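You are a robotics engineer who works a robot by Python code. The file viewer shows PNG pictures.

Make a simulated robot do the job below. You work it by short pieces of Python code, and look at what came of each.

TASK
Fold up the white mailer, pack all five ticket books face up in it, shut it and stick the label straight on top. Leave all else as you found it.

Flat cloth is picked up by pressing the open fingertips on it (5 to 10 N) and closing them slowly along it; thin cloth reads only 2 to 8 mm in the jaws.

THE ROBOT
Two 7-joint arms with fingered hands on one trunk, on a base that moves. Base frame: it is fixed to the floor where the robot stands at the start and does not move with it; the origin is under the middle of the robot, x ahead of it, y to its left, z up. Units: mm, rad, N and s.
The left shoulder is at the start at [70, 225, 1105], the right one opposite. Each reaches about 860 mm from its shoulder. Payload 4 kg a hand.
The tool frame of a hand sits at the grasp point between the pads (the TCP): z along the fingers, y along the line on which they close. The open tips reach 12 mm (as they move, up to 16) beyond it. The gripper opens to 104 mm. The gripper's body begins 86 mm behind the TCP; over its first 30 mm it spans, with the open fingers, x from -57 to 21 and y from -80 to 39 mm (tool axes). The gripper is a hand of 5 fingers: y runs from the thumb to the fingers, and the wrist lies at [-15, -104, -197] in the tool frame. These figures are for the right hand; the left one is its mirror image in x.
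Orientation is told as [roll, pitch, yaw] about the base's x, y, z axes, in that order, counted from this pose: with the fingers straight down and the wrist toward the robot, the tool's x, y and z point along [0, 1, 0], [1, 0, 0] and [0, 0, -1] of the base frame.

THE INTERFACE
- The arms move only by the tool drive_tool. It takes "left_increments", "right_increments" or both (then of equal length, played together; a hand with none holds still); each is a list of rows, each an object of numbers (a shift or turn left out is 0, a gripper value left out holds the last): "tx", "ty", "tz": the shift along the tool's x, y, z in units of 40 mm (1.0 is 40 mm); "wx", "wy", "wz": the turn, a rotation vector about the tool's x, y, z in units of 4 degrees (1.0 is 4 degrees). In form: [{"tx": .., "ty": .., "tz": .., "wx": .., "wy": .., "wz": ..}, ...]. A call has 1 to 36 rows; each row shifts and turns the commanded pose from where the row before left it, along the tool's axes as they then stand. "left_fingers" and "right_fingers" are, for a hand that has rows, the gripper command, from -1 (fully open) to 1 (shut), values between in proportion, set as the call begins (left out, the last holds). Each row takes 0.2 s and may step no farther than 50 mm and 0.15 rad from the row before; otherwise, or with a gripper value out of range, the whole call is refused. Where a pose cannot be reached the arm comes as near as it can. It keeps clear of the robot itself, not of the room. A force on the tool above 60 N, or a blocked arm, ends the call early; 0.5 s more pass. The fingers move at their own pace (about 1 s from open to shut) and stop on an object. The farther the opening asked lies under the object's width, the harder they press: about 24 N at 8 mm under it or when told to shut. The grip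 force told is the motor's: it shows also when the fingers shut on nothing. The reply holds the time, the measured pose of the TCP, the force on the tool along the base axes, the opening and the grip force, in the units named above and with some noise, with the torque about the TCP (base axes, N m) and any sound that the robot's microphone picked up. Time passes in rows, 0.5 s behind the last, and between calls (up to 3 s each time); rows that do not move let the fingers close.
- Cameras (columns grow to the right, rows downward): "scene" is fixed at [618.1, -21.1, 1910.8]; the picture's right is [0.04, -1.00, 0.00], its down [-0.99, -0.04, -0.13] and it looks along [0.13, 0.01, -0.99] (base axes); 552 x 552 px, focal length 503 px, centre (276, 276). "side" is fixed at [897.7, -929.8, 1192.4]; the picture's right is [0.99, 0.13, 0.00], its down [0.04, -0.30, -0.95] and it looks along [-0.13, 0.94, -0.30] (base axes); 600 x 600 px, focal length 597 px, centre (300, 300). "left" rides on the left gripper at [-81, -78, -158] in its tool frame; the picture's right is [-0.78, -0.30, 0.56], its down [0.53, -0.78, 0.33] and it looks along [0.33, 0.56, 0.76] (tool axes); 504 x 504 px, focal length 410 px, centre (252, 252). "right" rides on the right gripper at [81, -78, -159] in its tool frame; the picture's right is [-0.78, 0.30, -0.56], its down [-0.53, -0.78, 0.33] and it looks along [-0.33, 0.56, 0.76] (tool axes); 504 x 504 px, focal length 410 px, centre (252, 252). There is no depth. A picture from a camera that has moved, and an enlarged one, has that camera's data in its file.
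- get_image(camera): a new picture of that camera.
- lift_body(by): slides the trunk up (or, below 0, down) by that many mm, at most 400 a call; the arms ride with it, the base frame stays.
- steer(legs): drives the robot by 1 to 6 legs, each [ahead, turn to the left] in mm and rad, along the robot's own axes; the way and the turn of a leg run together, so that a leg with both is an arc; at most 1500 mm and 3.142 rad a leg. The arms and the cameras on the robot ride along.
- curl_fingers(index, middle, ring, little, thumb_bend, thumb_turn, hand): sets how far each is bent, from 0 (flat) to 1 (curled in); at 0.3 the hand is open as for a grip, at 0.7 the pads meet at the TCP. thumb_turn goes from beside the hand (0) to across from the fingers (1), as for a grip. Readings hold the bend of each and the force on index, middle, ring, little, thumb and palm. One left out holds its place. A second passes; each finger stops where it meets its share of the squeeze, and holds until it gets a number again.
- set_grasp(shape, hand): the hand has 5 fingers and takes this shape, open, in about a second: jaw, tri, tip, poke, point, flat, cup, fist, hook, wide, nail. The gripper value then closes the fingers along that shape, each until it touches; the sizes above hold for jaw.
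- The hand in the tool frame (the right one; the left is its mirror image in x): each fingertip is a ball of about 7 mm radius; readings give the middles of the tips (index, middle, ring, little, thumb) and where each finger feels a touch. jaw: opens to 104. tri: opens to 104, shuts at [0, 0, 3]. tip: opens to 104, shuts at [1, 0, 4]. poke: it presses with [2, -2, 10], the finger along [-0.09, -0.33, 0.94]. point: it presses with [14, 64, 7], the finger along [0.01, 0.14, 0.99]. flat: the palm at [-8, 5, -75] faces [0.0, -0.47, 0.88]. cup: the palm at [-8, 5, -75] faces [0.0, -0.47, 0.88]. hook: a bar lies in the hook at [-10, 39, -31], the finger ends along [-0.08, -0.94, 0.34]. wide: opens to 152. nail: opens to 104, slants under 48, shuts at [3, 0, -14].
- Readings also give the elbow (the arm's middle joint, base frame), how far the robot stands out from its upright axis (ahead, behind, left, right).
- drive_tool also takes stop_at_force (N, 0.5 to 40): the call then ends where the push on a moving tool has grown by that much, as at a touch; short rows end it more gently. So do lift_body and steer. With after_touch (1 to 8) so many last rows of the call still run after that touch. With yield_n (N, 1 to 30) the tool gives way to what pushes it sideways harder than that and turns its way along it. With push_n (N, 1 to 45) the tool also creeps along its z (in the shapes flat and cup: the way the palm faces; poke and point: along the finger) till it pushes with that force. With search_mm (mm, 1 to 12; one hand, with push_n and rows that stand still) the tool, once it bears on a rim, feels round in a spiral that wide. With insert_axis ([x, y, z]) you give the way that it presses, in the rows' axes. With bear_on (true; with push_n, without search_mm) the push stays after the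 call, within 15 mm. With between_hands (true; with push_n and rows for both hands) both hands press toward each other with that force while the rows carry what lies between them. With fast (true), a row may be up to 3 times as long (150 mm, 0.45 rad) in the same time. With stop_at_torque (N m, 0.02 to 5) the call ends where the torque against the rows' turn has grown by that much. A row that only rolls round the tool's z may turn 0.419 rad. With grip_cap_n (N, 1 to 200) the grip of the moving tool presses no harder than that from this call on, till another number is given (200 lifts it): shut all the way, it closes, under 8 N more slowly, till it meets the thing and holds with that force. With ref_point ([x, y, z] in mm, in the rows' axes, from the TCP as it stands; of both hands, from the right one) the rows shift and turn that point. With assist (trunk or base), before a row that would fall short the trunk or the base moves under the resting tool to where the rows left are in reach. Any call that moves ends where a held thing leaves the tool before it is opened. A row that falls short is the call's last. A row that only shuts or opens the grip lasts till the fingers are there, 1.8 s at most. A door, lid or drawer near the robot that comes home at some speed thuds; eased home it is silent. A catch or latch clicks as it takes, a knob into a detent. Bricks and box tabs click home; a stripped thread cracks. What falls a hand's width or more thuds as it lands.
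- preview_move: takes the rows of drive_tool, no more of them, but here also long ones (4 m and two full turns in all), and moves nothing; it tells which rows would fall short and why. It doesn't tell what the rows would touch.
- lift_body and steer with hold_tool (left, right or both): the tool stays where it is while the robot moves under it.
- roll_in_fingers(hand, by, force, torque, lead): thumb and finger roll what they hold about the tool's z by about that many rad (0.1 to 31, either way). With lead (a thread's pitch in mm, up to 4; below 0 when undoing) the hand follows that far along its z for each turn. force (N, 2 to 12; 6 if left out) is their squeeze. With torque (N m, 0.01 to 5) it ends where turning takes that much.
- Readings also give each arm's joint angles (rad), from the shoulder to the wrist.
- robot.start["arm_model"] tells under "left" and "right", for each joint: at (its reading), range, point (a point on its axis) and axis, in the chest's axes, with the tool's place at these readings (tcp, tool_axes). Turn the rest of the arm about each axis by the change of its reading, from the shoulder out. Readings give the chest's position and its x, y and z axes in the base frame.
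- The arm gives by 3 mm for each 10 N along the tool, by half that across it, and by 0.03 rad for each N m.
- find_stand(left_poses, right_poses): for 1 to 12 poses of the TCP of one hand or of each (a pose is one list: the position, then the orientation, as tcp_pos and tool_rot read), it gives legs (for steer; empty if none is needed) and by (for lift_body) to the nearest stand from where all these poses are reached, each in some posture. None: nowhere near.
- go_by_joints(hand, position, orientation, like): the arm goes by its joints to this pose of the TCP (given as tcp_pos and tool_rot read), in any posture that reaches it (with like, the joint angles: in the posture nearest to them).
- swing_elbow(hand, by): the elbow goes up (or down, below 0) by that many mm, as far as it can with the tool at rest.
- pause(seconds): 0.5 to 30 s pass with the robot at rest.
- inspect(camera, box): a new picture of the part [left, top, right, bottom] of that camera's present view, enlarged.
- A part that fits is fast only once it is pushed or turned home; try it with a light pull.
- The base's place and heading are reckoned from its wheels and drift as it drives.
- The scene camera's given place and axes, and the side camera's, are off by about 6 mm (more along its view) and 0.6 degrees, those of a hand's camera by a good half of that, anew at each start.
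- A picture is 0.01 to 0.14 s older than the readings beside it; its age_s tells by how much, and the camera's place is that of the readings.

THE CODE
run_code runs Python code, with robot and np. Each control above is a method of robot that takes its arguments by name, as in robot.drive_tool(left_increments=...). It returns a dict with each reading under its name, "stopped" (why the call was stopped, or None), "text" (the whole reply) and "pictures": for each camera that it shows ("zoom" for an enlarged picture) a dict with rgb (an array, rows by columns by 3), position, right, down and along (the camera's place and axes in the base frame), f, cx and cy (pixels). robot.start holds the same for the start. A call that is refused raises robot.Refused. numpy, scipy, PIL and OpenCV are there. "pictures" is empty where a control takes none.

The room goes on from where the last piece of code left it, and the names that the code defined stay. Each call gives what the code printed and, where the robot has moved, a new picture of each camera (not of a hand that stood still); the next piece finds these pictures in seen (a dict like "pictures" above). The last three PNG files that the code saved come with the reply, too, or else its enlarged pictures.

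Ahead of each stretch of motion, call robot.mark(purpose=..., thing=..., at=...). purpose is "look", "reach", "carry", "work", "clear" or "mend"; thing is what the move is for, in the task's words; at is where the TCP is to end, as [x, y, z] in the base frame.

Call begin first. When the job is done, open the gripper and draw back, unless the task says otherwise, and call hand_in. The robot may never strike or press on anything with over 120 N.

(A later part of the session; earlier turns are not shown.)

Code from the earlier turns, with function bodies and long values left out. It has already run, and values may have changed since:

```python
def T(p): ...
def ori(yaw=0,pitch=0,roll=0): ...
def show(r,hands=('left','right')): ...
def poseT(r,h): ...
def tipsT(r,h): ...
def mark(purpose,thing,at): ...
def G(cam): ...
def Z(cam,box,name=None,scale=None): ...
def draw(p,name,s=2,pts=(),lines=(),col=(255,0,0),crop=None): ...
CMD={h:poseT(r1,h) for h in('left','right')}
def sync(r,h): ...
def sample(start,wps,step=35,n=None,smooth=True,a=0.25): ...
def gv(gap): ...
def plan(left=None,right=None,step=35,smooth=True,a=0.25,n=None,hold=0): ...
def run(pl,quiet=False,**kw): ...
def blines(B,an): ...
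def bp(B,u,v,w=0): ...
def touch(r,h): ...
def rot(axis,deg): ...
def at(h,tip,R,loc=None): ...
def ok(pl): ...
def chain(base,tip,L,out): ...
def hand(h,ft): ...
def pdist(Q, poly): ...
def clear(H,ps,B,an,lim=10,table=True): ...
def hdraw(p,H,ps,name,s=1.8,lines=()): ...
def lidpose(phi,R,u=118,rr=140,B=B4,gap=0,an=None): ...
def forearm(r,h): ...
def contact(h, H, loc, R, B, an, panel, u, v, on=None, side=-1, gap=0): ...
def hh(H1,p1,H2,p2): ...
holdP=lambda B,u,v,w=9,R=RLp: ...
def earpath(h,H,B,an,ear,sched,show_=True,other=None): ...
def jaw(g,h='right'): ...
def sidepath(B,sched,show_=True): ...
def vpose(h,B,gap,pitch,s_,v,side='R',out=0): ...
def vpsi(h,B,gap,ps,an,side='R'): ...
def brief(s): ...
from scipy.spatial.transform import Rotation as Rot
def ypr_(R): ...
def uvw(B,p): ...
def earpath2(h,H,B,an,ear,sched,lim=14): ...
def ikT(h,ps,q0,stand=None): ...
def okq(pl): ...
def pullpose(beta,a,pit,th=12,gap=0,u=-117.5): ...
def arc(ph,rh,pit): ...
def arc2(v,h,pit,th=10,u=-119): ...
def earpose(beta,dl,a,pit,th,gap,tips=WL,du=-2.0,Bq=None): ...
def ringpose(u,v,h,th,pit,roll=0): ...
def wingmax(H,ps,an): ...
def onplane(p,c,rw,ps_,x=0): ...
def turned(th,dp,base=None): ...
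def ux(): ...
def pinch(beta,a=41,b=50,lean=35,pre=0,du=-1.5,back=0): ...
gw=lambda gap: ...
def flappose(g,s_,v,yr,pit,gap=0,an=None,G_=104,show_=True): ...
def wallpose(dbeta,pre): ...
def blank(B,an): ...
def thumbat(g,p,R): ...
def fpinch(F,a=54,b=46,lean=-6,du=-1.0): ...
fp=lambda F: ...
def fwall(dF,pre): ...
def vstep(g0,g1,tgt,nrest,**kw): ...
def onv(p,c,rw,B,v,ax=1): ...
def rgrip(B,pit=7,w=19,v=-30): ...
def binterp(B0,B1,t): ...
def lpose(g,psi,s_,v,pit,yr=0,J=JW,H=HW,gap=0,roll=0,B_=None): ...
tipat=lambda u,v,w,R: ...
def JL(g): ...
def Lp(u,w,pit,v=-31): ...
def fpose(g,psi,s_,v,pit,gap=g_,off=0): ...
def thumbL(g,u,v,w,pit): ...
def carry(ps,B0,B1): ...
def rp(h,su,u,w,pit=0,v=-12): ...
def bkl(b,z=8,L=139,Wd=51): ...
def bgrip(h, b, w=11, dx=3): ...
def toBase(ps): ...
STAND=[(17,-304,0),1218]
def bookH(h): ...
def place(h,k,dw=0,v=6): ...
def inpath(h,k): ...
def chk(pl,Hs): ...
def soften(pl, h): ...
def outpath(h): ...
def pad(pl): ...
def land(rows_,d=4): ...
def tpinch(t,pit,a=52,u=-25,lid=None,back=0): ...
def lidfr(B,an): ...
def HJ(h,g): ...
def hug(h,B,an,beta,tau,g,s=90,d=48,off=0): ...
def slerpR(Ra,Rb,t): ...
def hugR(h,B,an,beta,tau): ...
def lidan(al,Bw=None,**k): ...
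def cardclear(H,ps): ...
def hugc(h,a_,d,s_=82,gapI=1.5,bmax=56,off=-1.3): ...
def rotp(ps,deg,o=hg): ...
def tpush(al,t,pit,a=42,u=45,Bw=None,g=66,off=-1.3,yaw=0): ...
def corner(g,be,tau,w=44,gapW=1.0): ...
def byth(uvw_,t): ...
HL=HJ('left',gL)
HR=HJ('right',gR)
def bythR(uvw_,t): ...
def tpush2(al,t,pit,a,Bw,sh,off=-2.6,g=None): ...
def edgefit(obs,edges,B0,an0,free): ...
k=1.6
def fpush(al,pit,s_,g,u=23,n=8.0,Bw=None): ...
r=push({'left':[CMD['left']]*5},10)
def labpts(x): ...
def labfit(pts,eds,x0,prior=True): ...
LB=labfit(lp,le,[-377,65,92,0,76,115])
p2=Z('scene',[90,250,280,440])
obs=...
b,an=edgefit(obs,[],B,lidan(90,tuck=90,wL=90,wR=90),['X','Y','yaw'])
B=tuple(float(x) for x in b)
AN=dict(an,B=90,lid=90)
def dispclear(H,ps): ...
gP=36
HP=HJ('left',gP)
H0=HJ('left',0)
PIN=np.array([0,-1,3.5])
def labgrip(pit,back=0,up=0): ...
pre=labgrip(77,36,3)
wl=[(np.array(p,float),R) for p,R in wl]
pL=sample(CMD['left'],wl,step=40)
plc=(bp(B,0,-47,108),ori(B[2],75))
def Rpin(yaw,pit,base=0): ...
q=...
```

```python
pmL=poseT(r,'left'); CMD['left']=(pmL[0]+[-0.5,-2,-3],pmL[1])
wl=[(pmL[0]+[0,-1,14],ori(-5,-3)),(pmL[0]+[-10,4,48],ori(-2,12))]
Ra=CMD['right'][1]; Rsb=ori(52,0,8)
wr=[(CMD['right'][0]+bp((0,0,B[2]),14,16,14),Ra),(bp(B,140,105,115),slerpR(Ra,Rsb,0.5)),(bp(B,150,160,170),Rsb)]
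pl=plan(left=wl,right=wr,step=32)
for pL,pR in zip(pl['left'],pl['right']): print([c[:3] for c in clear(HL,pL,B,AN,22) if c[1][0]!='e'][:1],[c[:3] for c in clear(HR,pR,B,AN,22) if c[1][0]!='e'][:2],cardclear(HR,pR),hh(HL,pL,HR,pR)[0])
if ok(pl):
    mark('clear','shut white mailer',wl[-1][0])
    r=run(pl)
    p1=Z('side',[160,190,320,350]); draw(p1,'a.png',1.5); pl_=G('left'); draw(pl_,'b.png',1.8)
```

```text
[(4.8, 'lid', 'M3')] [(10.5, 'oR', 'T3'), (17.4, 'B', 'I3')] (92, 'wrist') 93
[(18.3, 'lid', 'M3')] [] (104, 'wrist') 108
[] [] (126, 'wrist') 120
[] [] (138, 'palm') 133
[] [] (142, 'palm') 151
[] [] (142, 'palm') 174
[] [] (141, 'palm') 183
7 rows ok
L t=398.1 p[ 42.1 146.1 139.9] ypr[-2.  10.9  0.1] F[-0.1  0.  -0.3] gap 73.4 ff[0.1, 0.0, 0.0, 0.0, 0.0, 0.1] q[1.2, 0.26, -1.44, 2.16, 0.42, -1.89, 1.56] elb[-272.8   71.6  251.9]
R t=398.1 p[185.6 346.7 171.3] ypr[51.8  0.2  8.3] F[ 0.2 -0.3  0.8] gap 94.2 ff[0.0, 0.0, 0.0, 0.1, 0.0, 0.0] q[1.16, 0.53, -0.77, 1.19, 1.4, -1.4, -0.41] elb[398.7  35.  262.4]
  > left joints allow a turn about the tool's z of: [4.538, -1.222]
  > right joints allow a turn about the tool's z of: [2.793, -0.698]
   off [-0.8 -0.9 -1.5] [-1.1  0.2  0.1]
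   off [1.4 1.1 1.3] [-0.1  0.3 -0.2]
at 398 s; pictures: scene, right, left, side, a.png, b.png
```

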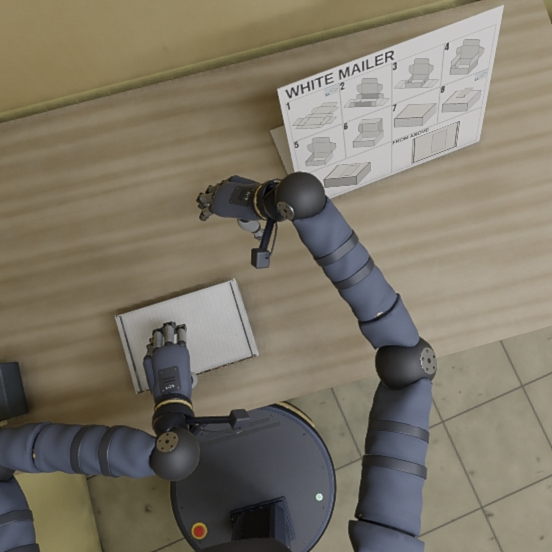

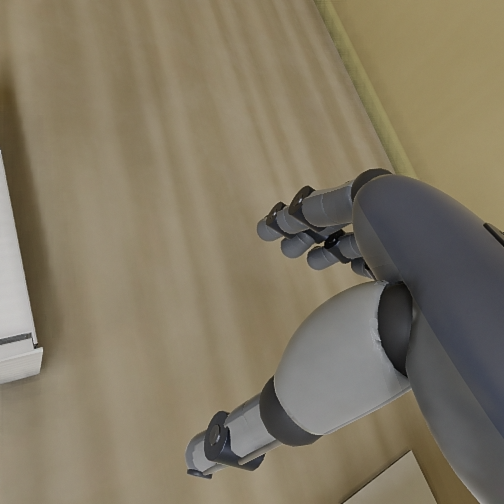

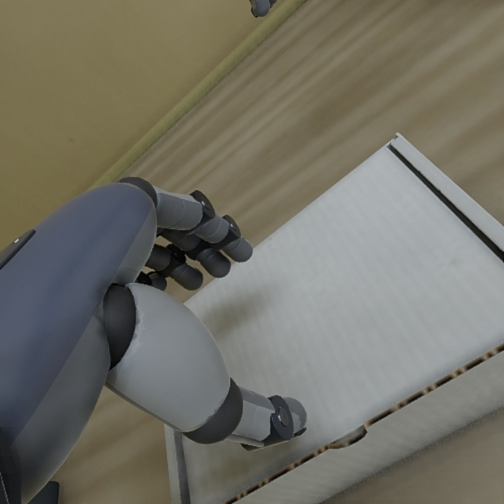

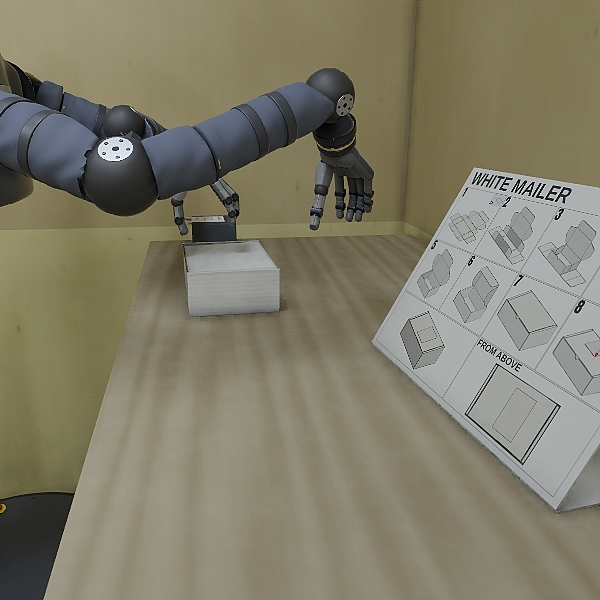

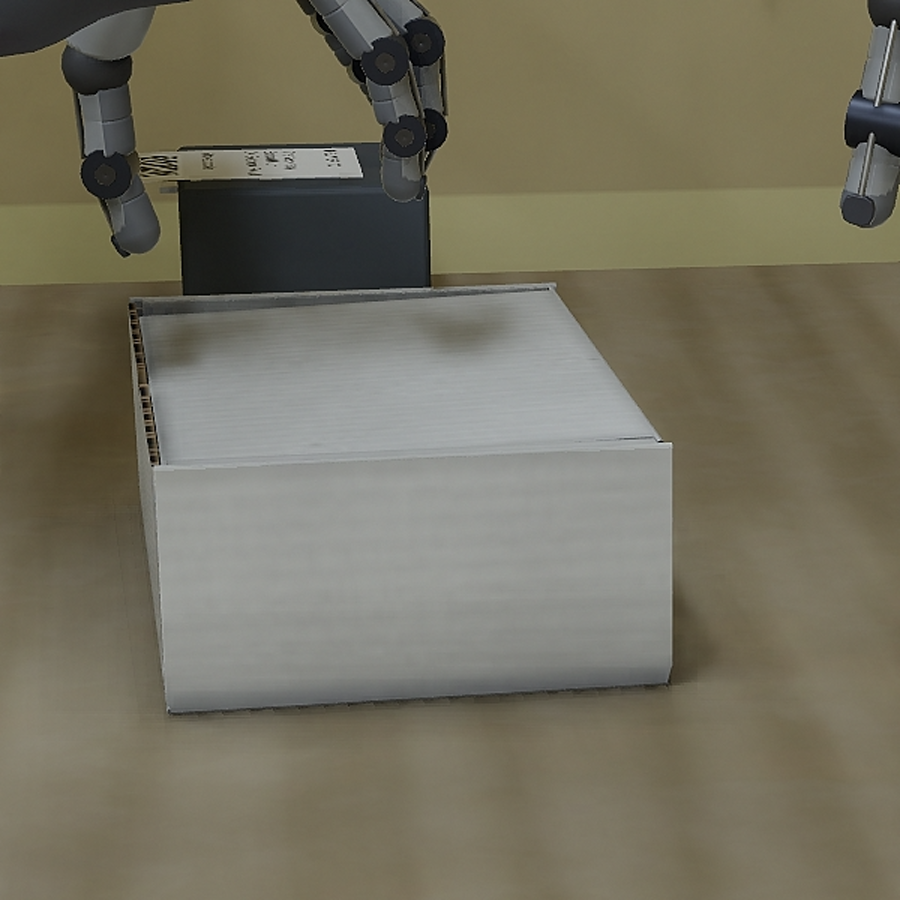

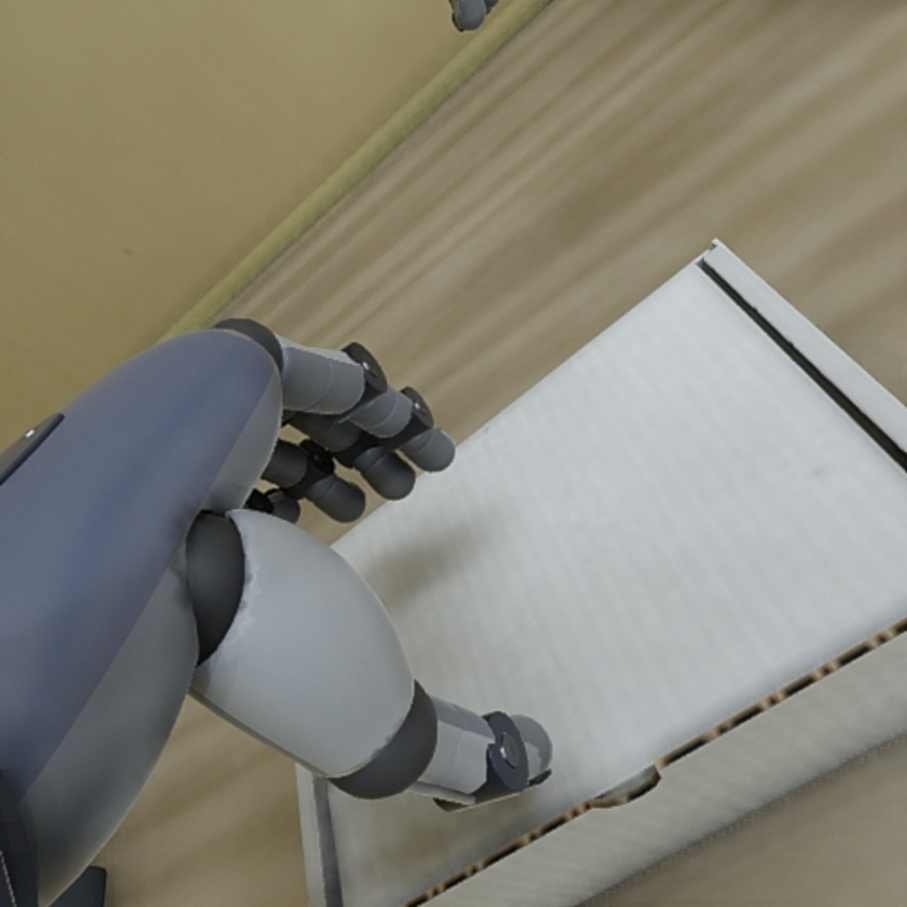

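```python
mark('reach','label on the dispenser',[-396,50,80])
r=robot.steer(legs=[[-120,0]]); show(r)
STAND=((17,-424,0),1218); sync(r,'left'); sync(r,'right')
# check the reckoning: left camera on the box
pl_=G('left'); pr=G('right'); a_=lidan(91.5,90,tuck=89,wL=90,wR=90); AN=a_
draw(pl_,'a.png',1.8,lines=blines(B,AN)); draw(pr,'b.png',1.8,lines=blines(B,AN))
p1=Z('side',[100,130,330,360]); draw(p1,'c.png',1.5,pts=list(tipsT(r,'left'))+list(tipsT(r,'right')),lines=blines(B,AN)+[np.array([labpts(LB)[n] for n in('NR','FR','FL','NL','NR')])])
```

```text
L t=399.7 p[ 42.1  26.5 140.6] ypr[-2.1 10.8  0. ] F[ 0.   0.1 -0.9] gap 73.4 ff[0.1, 0.1, 0.0, 0.0, 0.0, 0.0] q[1.2, 0.27, -1.44, 2.16, 0.42, -1.89, 1.56] elb[-275.3  -48.1  253.5]
R t=399.7 p[185.6 225.6 171.3] ypr[51.7  0.2  8.3] F[ 0.4 -0.3  0.6] gap 94.2 ff[0.0, 0.0, 0.1, 0.0, 0.0, 0.0] q[1.16, 0.53, -0.77, 1.19, 1.4, -1.4, -0.41] elb[396.1 -83.6 266.1]
at 400 s; pictures: scene, right, left, side, a.png, b.png, c.png
```

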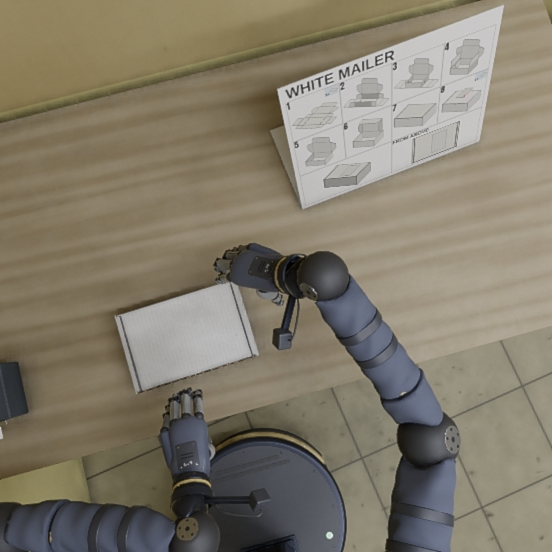

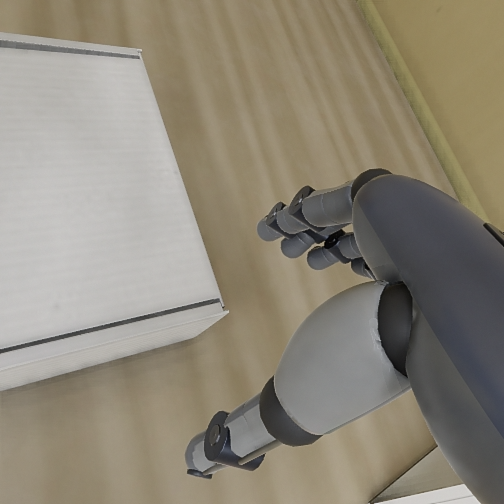

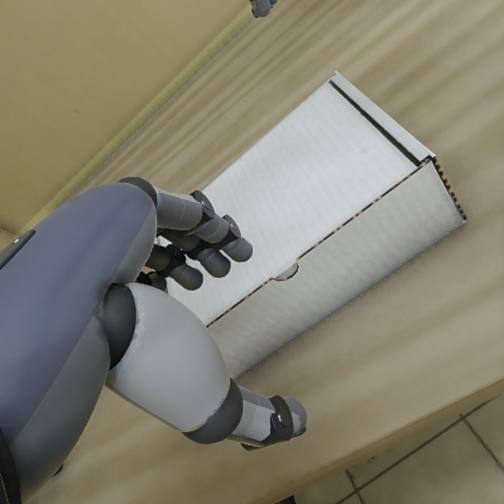

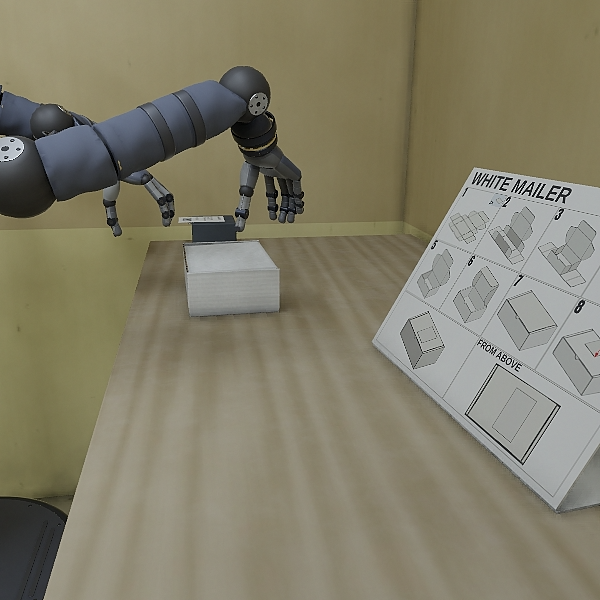

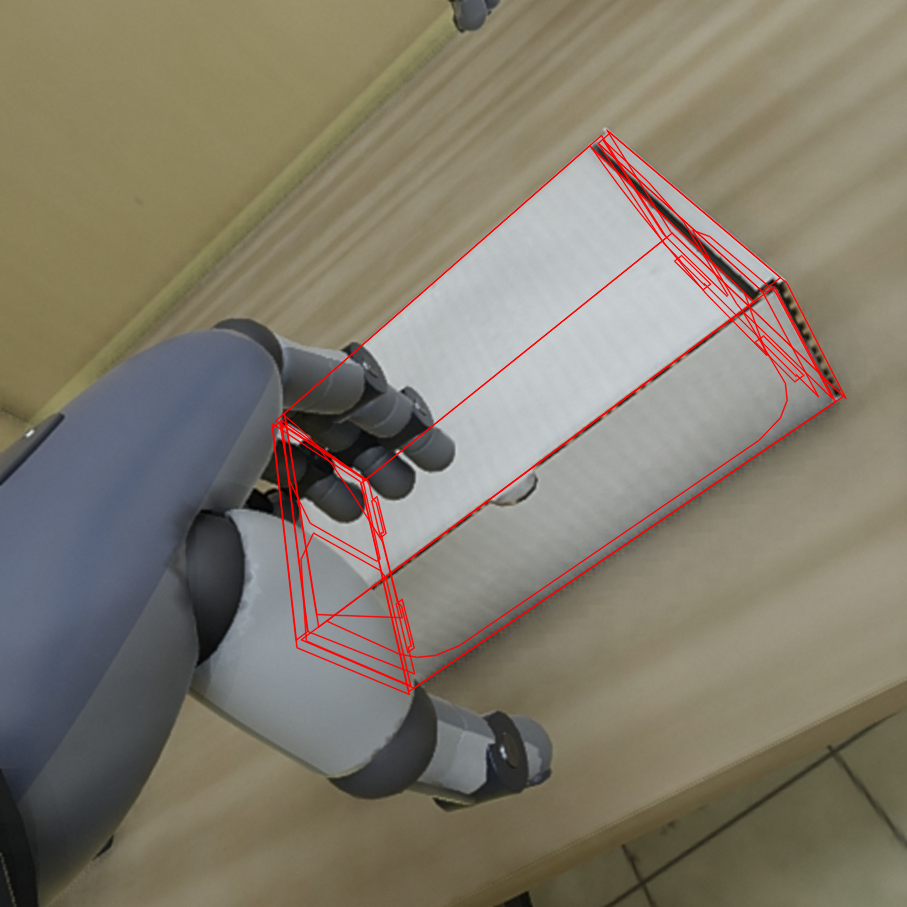

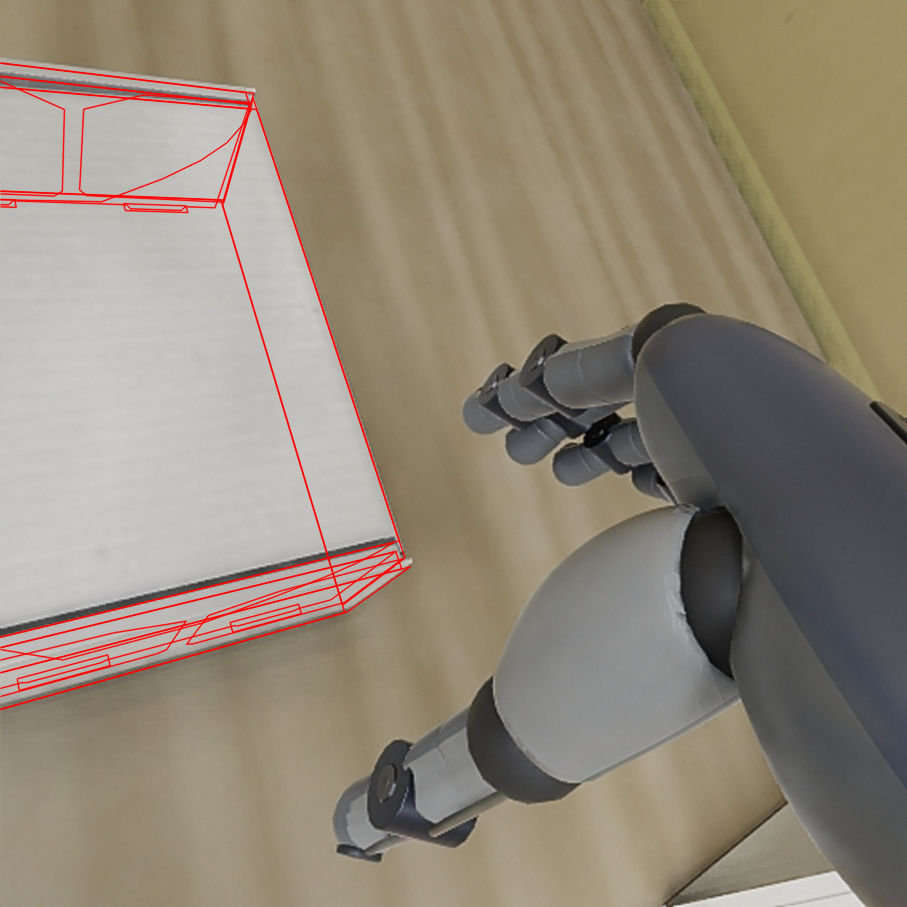

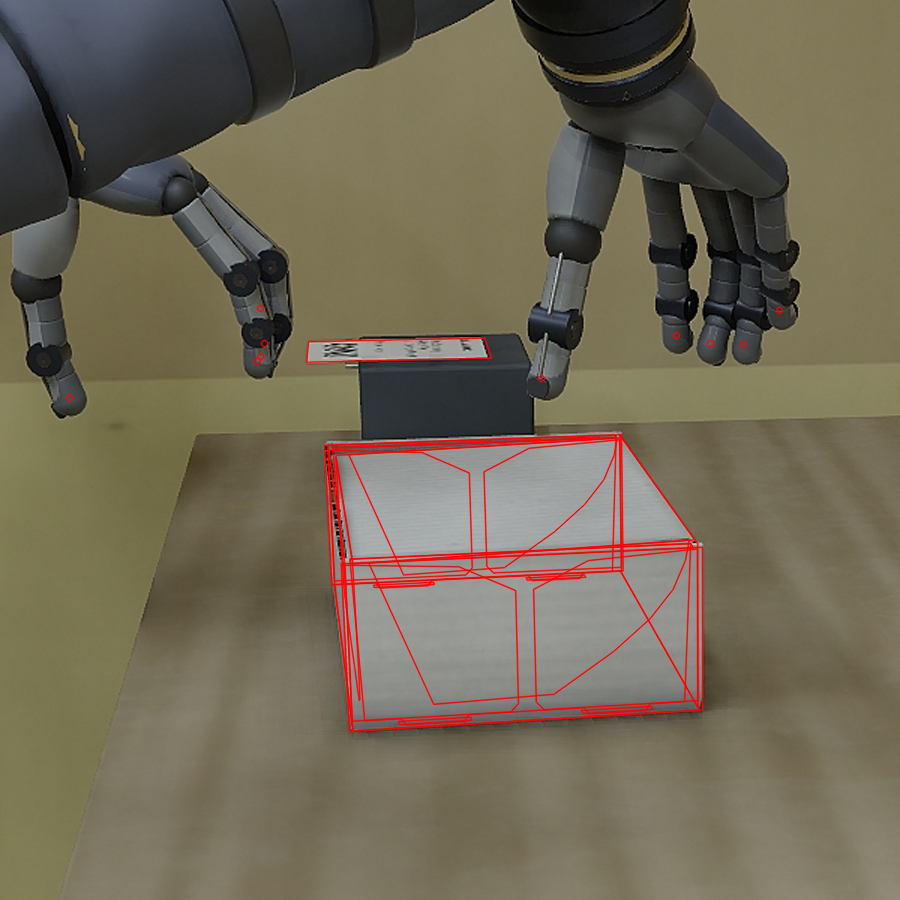

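```python
YP=15; gP=34; HP=HJ('left',gP)
def labgrip(pit,back=0,up=0,dx=0): R=Rpin(YP,pit); return (np.array([-377-18+dx,82+12.5-back,75.6+up])-R@PIN,R)
g0=labgrip(79); print('tips shut rel. label',(g0[0]+jaw(0,'left')@g0[1].T-[-377,82,75.6]).round(1),clear(HP,g0,B,AN,40),dispclear(HP,g0),dispclear(H0,g0))
pre=labgrip(79,32,2,6)
wl=[(np.array([-50,40,140.]),Rpin(3,38)),(np.array([-180,45,120.]),Rpin(9,64)),(np.array([-310,42,92.]),Rpin(14,76)),(np.array([-372,46,81.]),Rpin(YP,79)),pre]
pL=sample(CMD['left'],wl,step=38); q=np.array(r['left_joint angles'])
for p in pL:
    q,ep,er,mg,el=ikT('left',p,q); w_=p[0]+p[1]@[15,-104,-197]
    print(p[0].round(),[c[:3] for c in clear(HP,p,B,AN,30) if c[1][0]!='e'][:2],dispclear(HP,p),'wr',w_.round(),round(np.linalg.norm(w_-[-208,-354,368])),q.round(1),el.round())
pl={'left':pL}; ok(pl)
```

```text
tips shut rel. label [[-12.3  16.    7.5]
 [-28.8  11.7   8.3]
 [-43.2   4.   10.8]
 [-54.6 -10.8  15.7]
 [-17.9  10.7  -6.8]] [(25.4, 'table', 'T1')] (15, 'T3') (5, 'I3')
[ 33.  29. 141.] [] (324, 'L3') wr [  14. -119.  307.] 329 [ 1.6  0.3 -1.8  2.2  0.6 -1.7  1.9] [-276.  -31.  373.]
[ 16.  32. 141.] [] (308, 'L3') wr [   1. -131.  292.] 314 [ 1.5  0.3 -1.8  2.2  0.5 -1.8  1.9] [-289.  -34.  348.]
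[ -9.  36. 140.] [] (285, 'L3') wr [ -20. -146.  269.] 297 [ 0.7  0.3 -1.2  2.3 -0.3 -1.8  1.1] [-293. -152.  121.]
[-39.  39. 140.] [] (259, 'L3') wr [ -45. -159.  242.] 283 [ 0.1  0.1 -0.8  2.4 -0.7 -1.4  0.6] [-226. -313.   41.]
[-71.  41. 139.] [] (231, 'L3') wr [ -72. -169.  214.] 277 [-0.   0.2 -0.7  2.4 -0.8 -1.2  0.7] [-268. -340.   43.]
[-107.   43.  134.] [] (200, 'L3') wr [-102. -175.  182.] 279 [-0.1  0.4 -0.7  2.4 -0.9 -1.1  0.9] [-314. -364.   55.]
[-144.   45.  127.] [] (169, 'L3') wr [-133. -178.  147.] 292 [-0.1  0.5 -0.7  2.3 -1.1 -1.   1.2] [-356. -382.   74.]
[-181.   45.  120.] [] (140, 'R3') wr [-165. -178.  112.] 314 [-0.2  0.6 -0.6  2.2 -1.4 -1.   1.5] [-393. -388.   96.]
[-216.   44.  113.] [] (113, 'R3') wr [-195. -177.   92.] 328 [-0.2  0.7 -0.6  2.2 -1.5 -1.   1.7] [-423. -387.  119.]
[-252.   43.  105.] [] (89, 'R3') wr [-226. -176.   72.] 346 [-0.2  0.8 -0.7  2.1 -1.5 -1.1  1.9] [-446. -384.  141.]
[-287.   42.   97.] [] (71, 'M3') wr [-257. -174.   51.] 368 [-0.2  0.9 -0.7  2.  -1.6 -1.2  2. ] [-462. -382.  158.]
[-323.   42.   89.] [] (59, 'I3') wr [-289. -171.   33.] 390 [-0.2  1.  -0.7  2.  -1.6 -1.3  2.2] [-473. -380.  172.]
[-357.   44.   83.] [] (54, 'I3') wr [-321. -167.   21.] 410 [-0.2  1.  -0.6  1.9 -1.6 -1.3  2.3] [-481. -378.  184.]
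[-378.   49.   80.] [(29.2, 'table', 'T1')] (49, 'I3') wr [-341. -162.   15.] 423 [-0.2  1.  -0.6  1.8 -1.6 -1.3  2.3] [-485. -375.  189.]
[-388.   59.   79.] [(27.4, 'table', 'T1')] (39, 'I3') wr [-352. -151.   14.] 432 [-0.2  1.  -0.6  1.8 -1.6 -1.3  2.4] [-486. -369.  190.]
15 rows ok
at 400 s; pictures: scene, side
```

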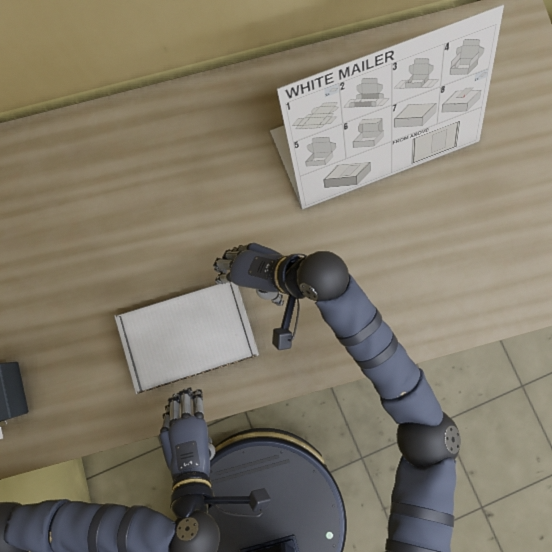

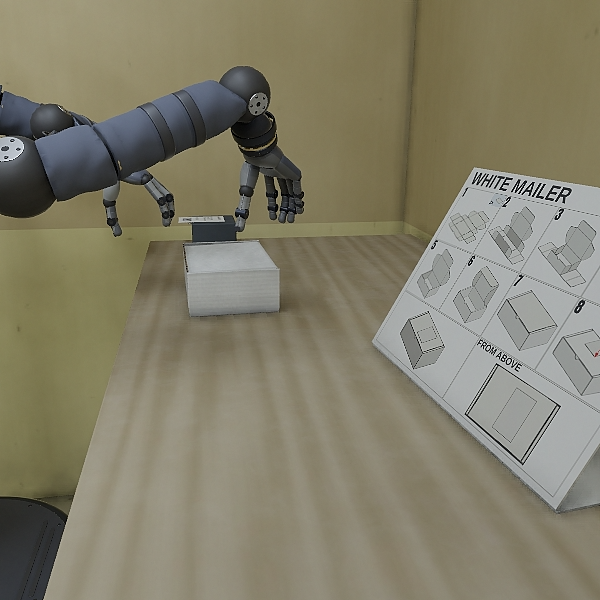

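```python
mark('reach','label on the dispenser',pre[0])
r=run(pl,left_fingers=gv(gP))
lab=lambda x:[np.array([labpts(x)[n] for n in('NR','FR','FL','NL','NR')])]
p1=Z('side',[130,170,250,290]); draw(p1,'a.png',1.4,pts=list(tipsT(r,'left')),lines=lab(LB))
pl_=G('left'); draw(pl_,'b.png',1.8,lines=lab(LB))
```

```text
L t=403.2 p[-390.3   59.4   78.5] ypr[ 0.3 79.  14.9] F[-0.5  0.2  0. ] gap 34.7 ff[0.0, 0.1, 0.0, 0.1, 0.0, 0.0] q[0.8, 1.18, -1.93, 1.79, -1.28, -1.76, 2.42] elb[-505.6 -249.9  262.2]
  > left joints allow a turn about the tool's z of: [1.92, -3.665]
   off [-2.2  0.1 -0.7] [-0.  -0.   0.2]
at 403 s; pictures: scene, left, side, a.png, b.png
```

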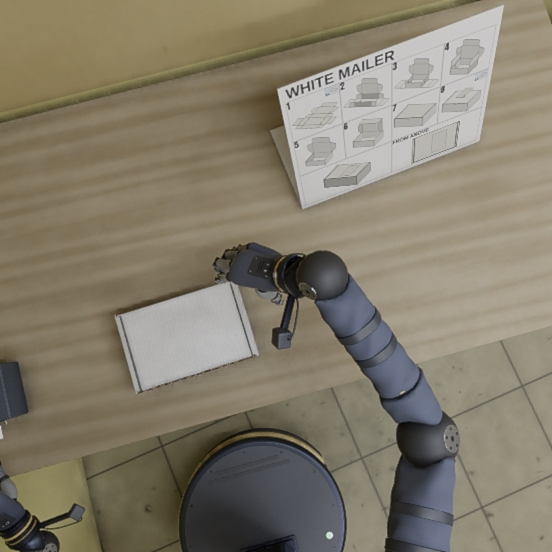

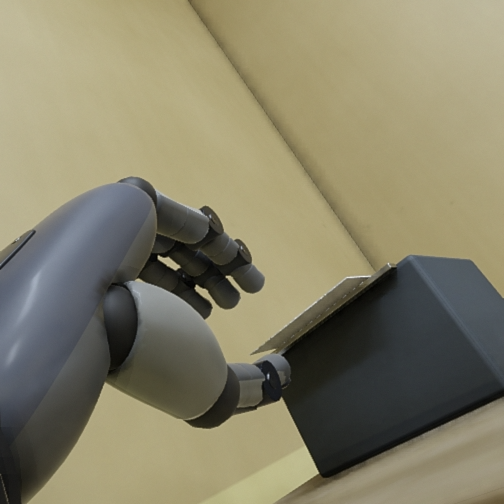

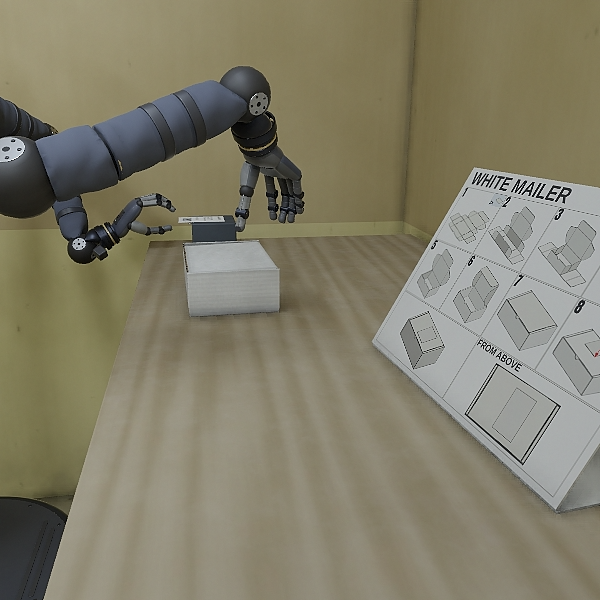

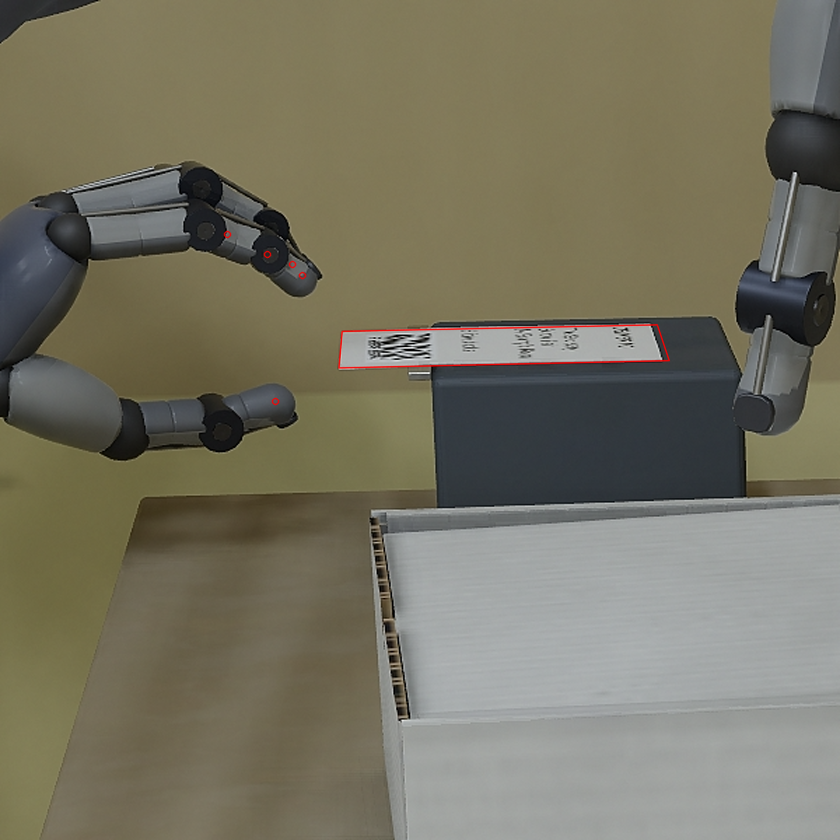

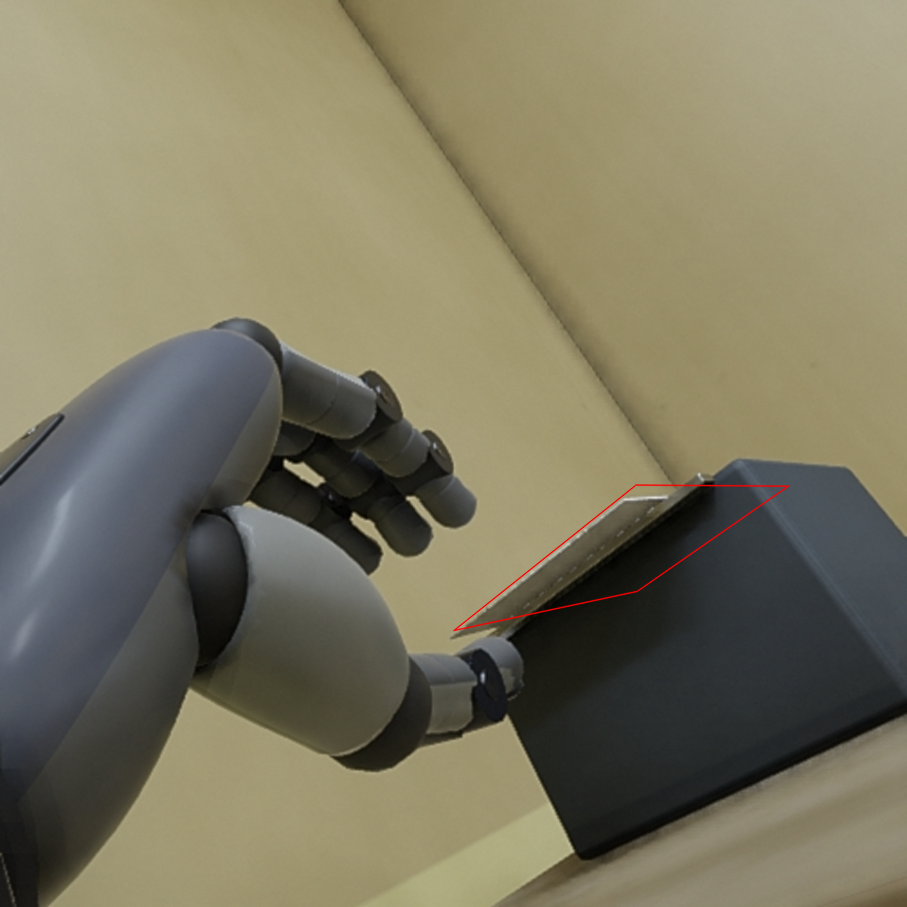

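```python
pz=Z('left',[230,230,420,420]); draw(pz,'a.png',1.7)
pz2=Z('side',[150,195,230,250]); draw(pz2,'b.png',1.5,pts=list(tipsT(r,'left')))
lp=[(p1,338/1.4,369/1.4,'NR'),(p1,341/1.4,331/1.4,'NL'),(p1,661/1.4,360/1.4,'FR'),(p1,654/1.4,325/1.4,'FL'),(pl_,625/1.8,499/1.8,'NR'),(pl_,451/1.8,638/1.8,'NL')]
LB2=labfit(lp,[],LB,prior=False)
```

```text
[-380.6   81.8   74.8   -0.3   74.6  114.3] [-0.1 -0.4  0.5  0.4  0.5  0.4 -0.5  0.4 -0.3 -0.3 -0.4 -0.3]
at 403 s; pictures: a.png, b.png
```

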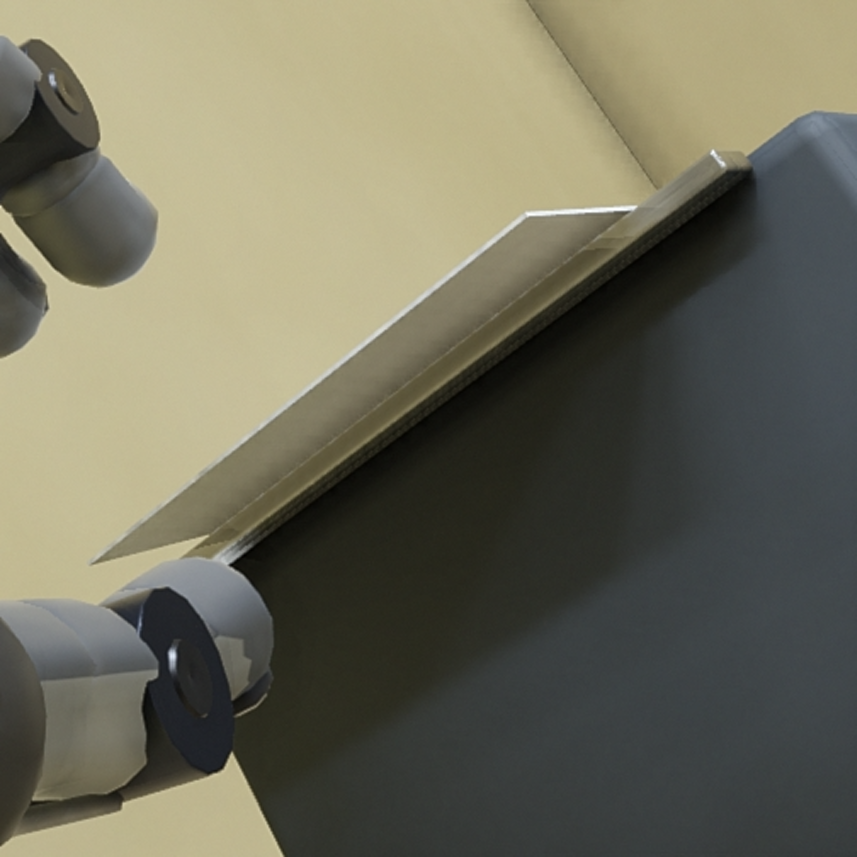

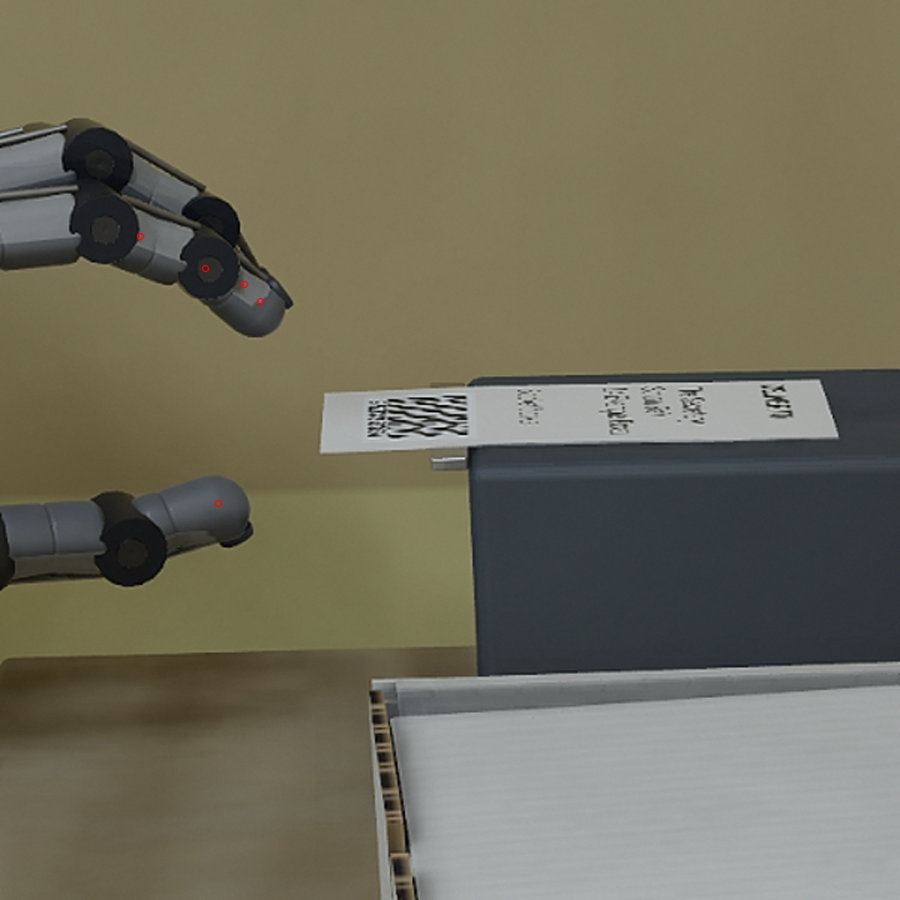

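```python
LB=LB2
R=Rpin(YP,79); g0=(np.array([-399.4,94.3,75.9])-R@PIN+[1.5,0,0.4],R)
pl=plan(left=[(g0[0]+[0.5,-14,0.5],R),g0],n=5)
if ok(pl):
    mark('reach','label on the dispenser',g0[0])
    r=run(pl)
    r=run({'left':[g0]*4},left_fingers=1,grip_cap_n=10); touch(r,'left')
    pz2=Z('side',[150,195,230,250]); draw(pz2,'b.png',1.5,pts=list(tipsT(r,'left')))
    pz=Z('left',[170,190,400,420]); draw(pz,'a.png',1.7)
```

```text
5 rows ok
L t=404.5 p[-398.5   91.2   76.1] ypr[ 0.3 79.  14.8] F[-0.2 -0.4 -0.3] gap 34.7 ff[0.1, 0.1, 0.0, 0.0, 0.0, 0.1] q[0.83, 1.15, -1.89, 1.71, -1.24, -1.69, 2.46] elb[-500.  -240.3  261.9]
  > left joints allow a turn about the tool's z of: [1.92, -3.665]
   off [-1.5  0.  -1.8] [ 0.  -0.   0.2]
L t=407.0 p[-398.4   90.8   76.6] ypr[-0.1 79.  15.1] F[-1.2 -0.7  1.4] gap 0.0 ff[4.7, 3.2, 1.7, 0.0, 6.9, 0.0] q[0.83, 1.15, -1.89, 1.71, -1.24, -1.7, 2.45] elb[-500.  -240.3  261.9]
  > left joints allow a turn about the tool's z of: [1.92, -3.665]
   off [-1.4 -0.4 -1.3] [0.  0.  0.1]
  touch [[-1.3, -4.9, 0.8], [-0.2, -5.6, 0.6], [-4.1, -4.5, 0.5], None, [0.5, 5.8, -1.0]] tips [[-5.6, 4.2, 4.1], [11.0, 3.2, 3.8], [28.7, 1.4, 0.5], [42.8, 1.9, -12.0], [-0.2, -7.8, 3.1]]
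at 407 s; pictures: scene, left, side, b.png, a.png
```

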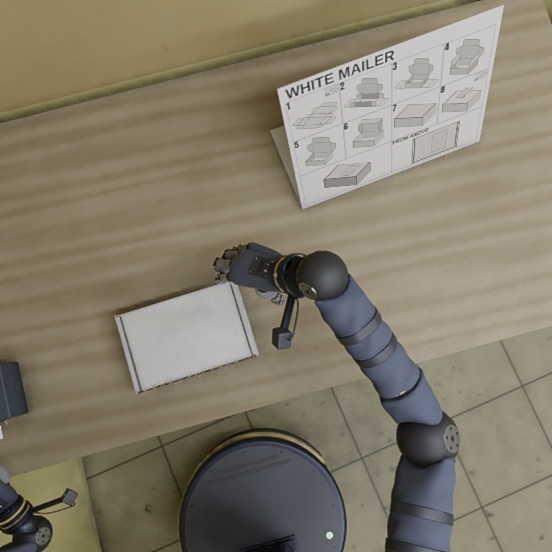

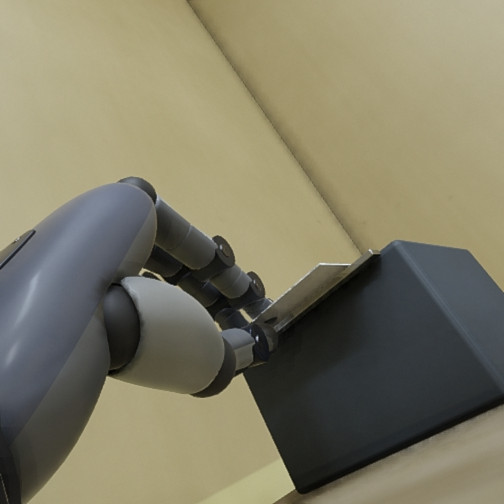

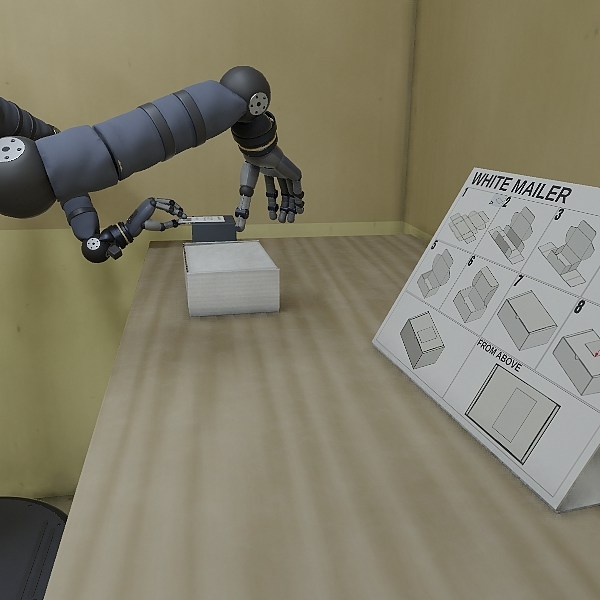

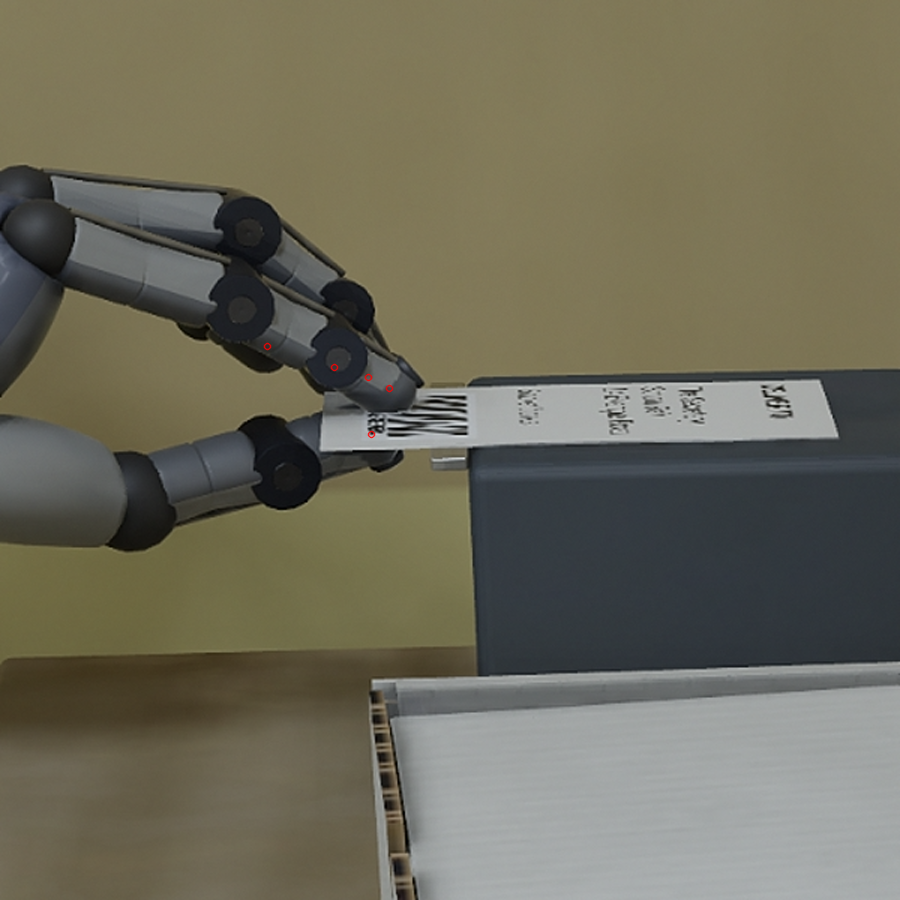

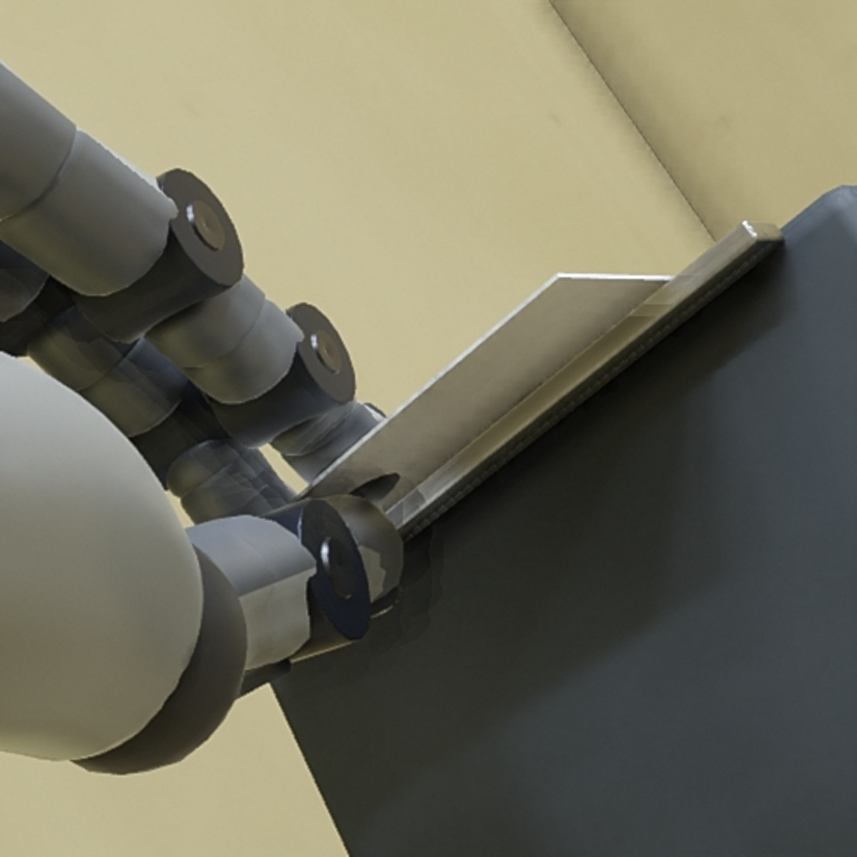

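```python
c0=CMD['left'][0]
wl=[(c0+[0,-8,4],Rpin(YP,80)),(c0+[2,-22,18],Rpin(YP,83)),(c0+[8,-34,38],Rpin(YP,85))]
pl=plan(left=wl,n=8)
if ok(pl):
    mark('carry','label off the dispenser',wl[-1][0])
    r=run(pl,stop_at_force=9); touch(r,'left')
    pz2=Z('side',[140,180,240,250]); draw(pz2,'b.png',1.5,pts=list(tipsT(r,'left')))
    pl_=G('left'); draw(pl_,'a.png',1.8)
```

```text
8 rows ok
L t=409.7 p[-390.3   57.4  115.2] ypr[ 1.8 85.1 13.5] F[-0.3 -0.2  0.5] gap 0.0 ff[3.2, 1.2, 0.0, 0.1, 5.7, 0.0] q[0.8, 1.21, -1.88, 1.83, -1.34, -1.81, 2.4] elb[-508.4 -256.   267.4]
  > left joints allow a turn about the tool's z of: [1.92, -1.047]
   off [-1.3  0.2 -0.7] [ 0.1 -0.1  0.3]
  touch [[3.4, -3.8, -0.9], [-1.8, -5.3, -1.5], None, None, [-0.4, 5.1, 0.7]] tips [[-7.1, 2.5, 4.1], [11.0, 2.6, 4.0], [27.7, -1.4, -0.6], [42.8, 1.9, -12.0], [0.5, -6.7, 1.9]]
at 410 s; pictures: scene, left, side, b.png, a.png
```

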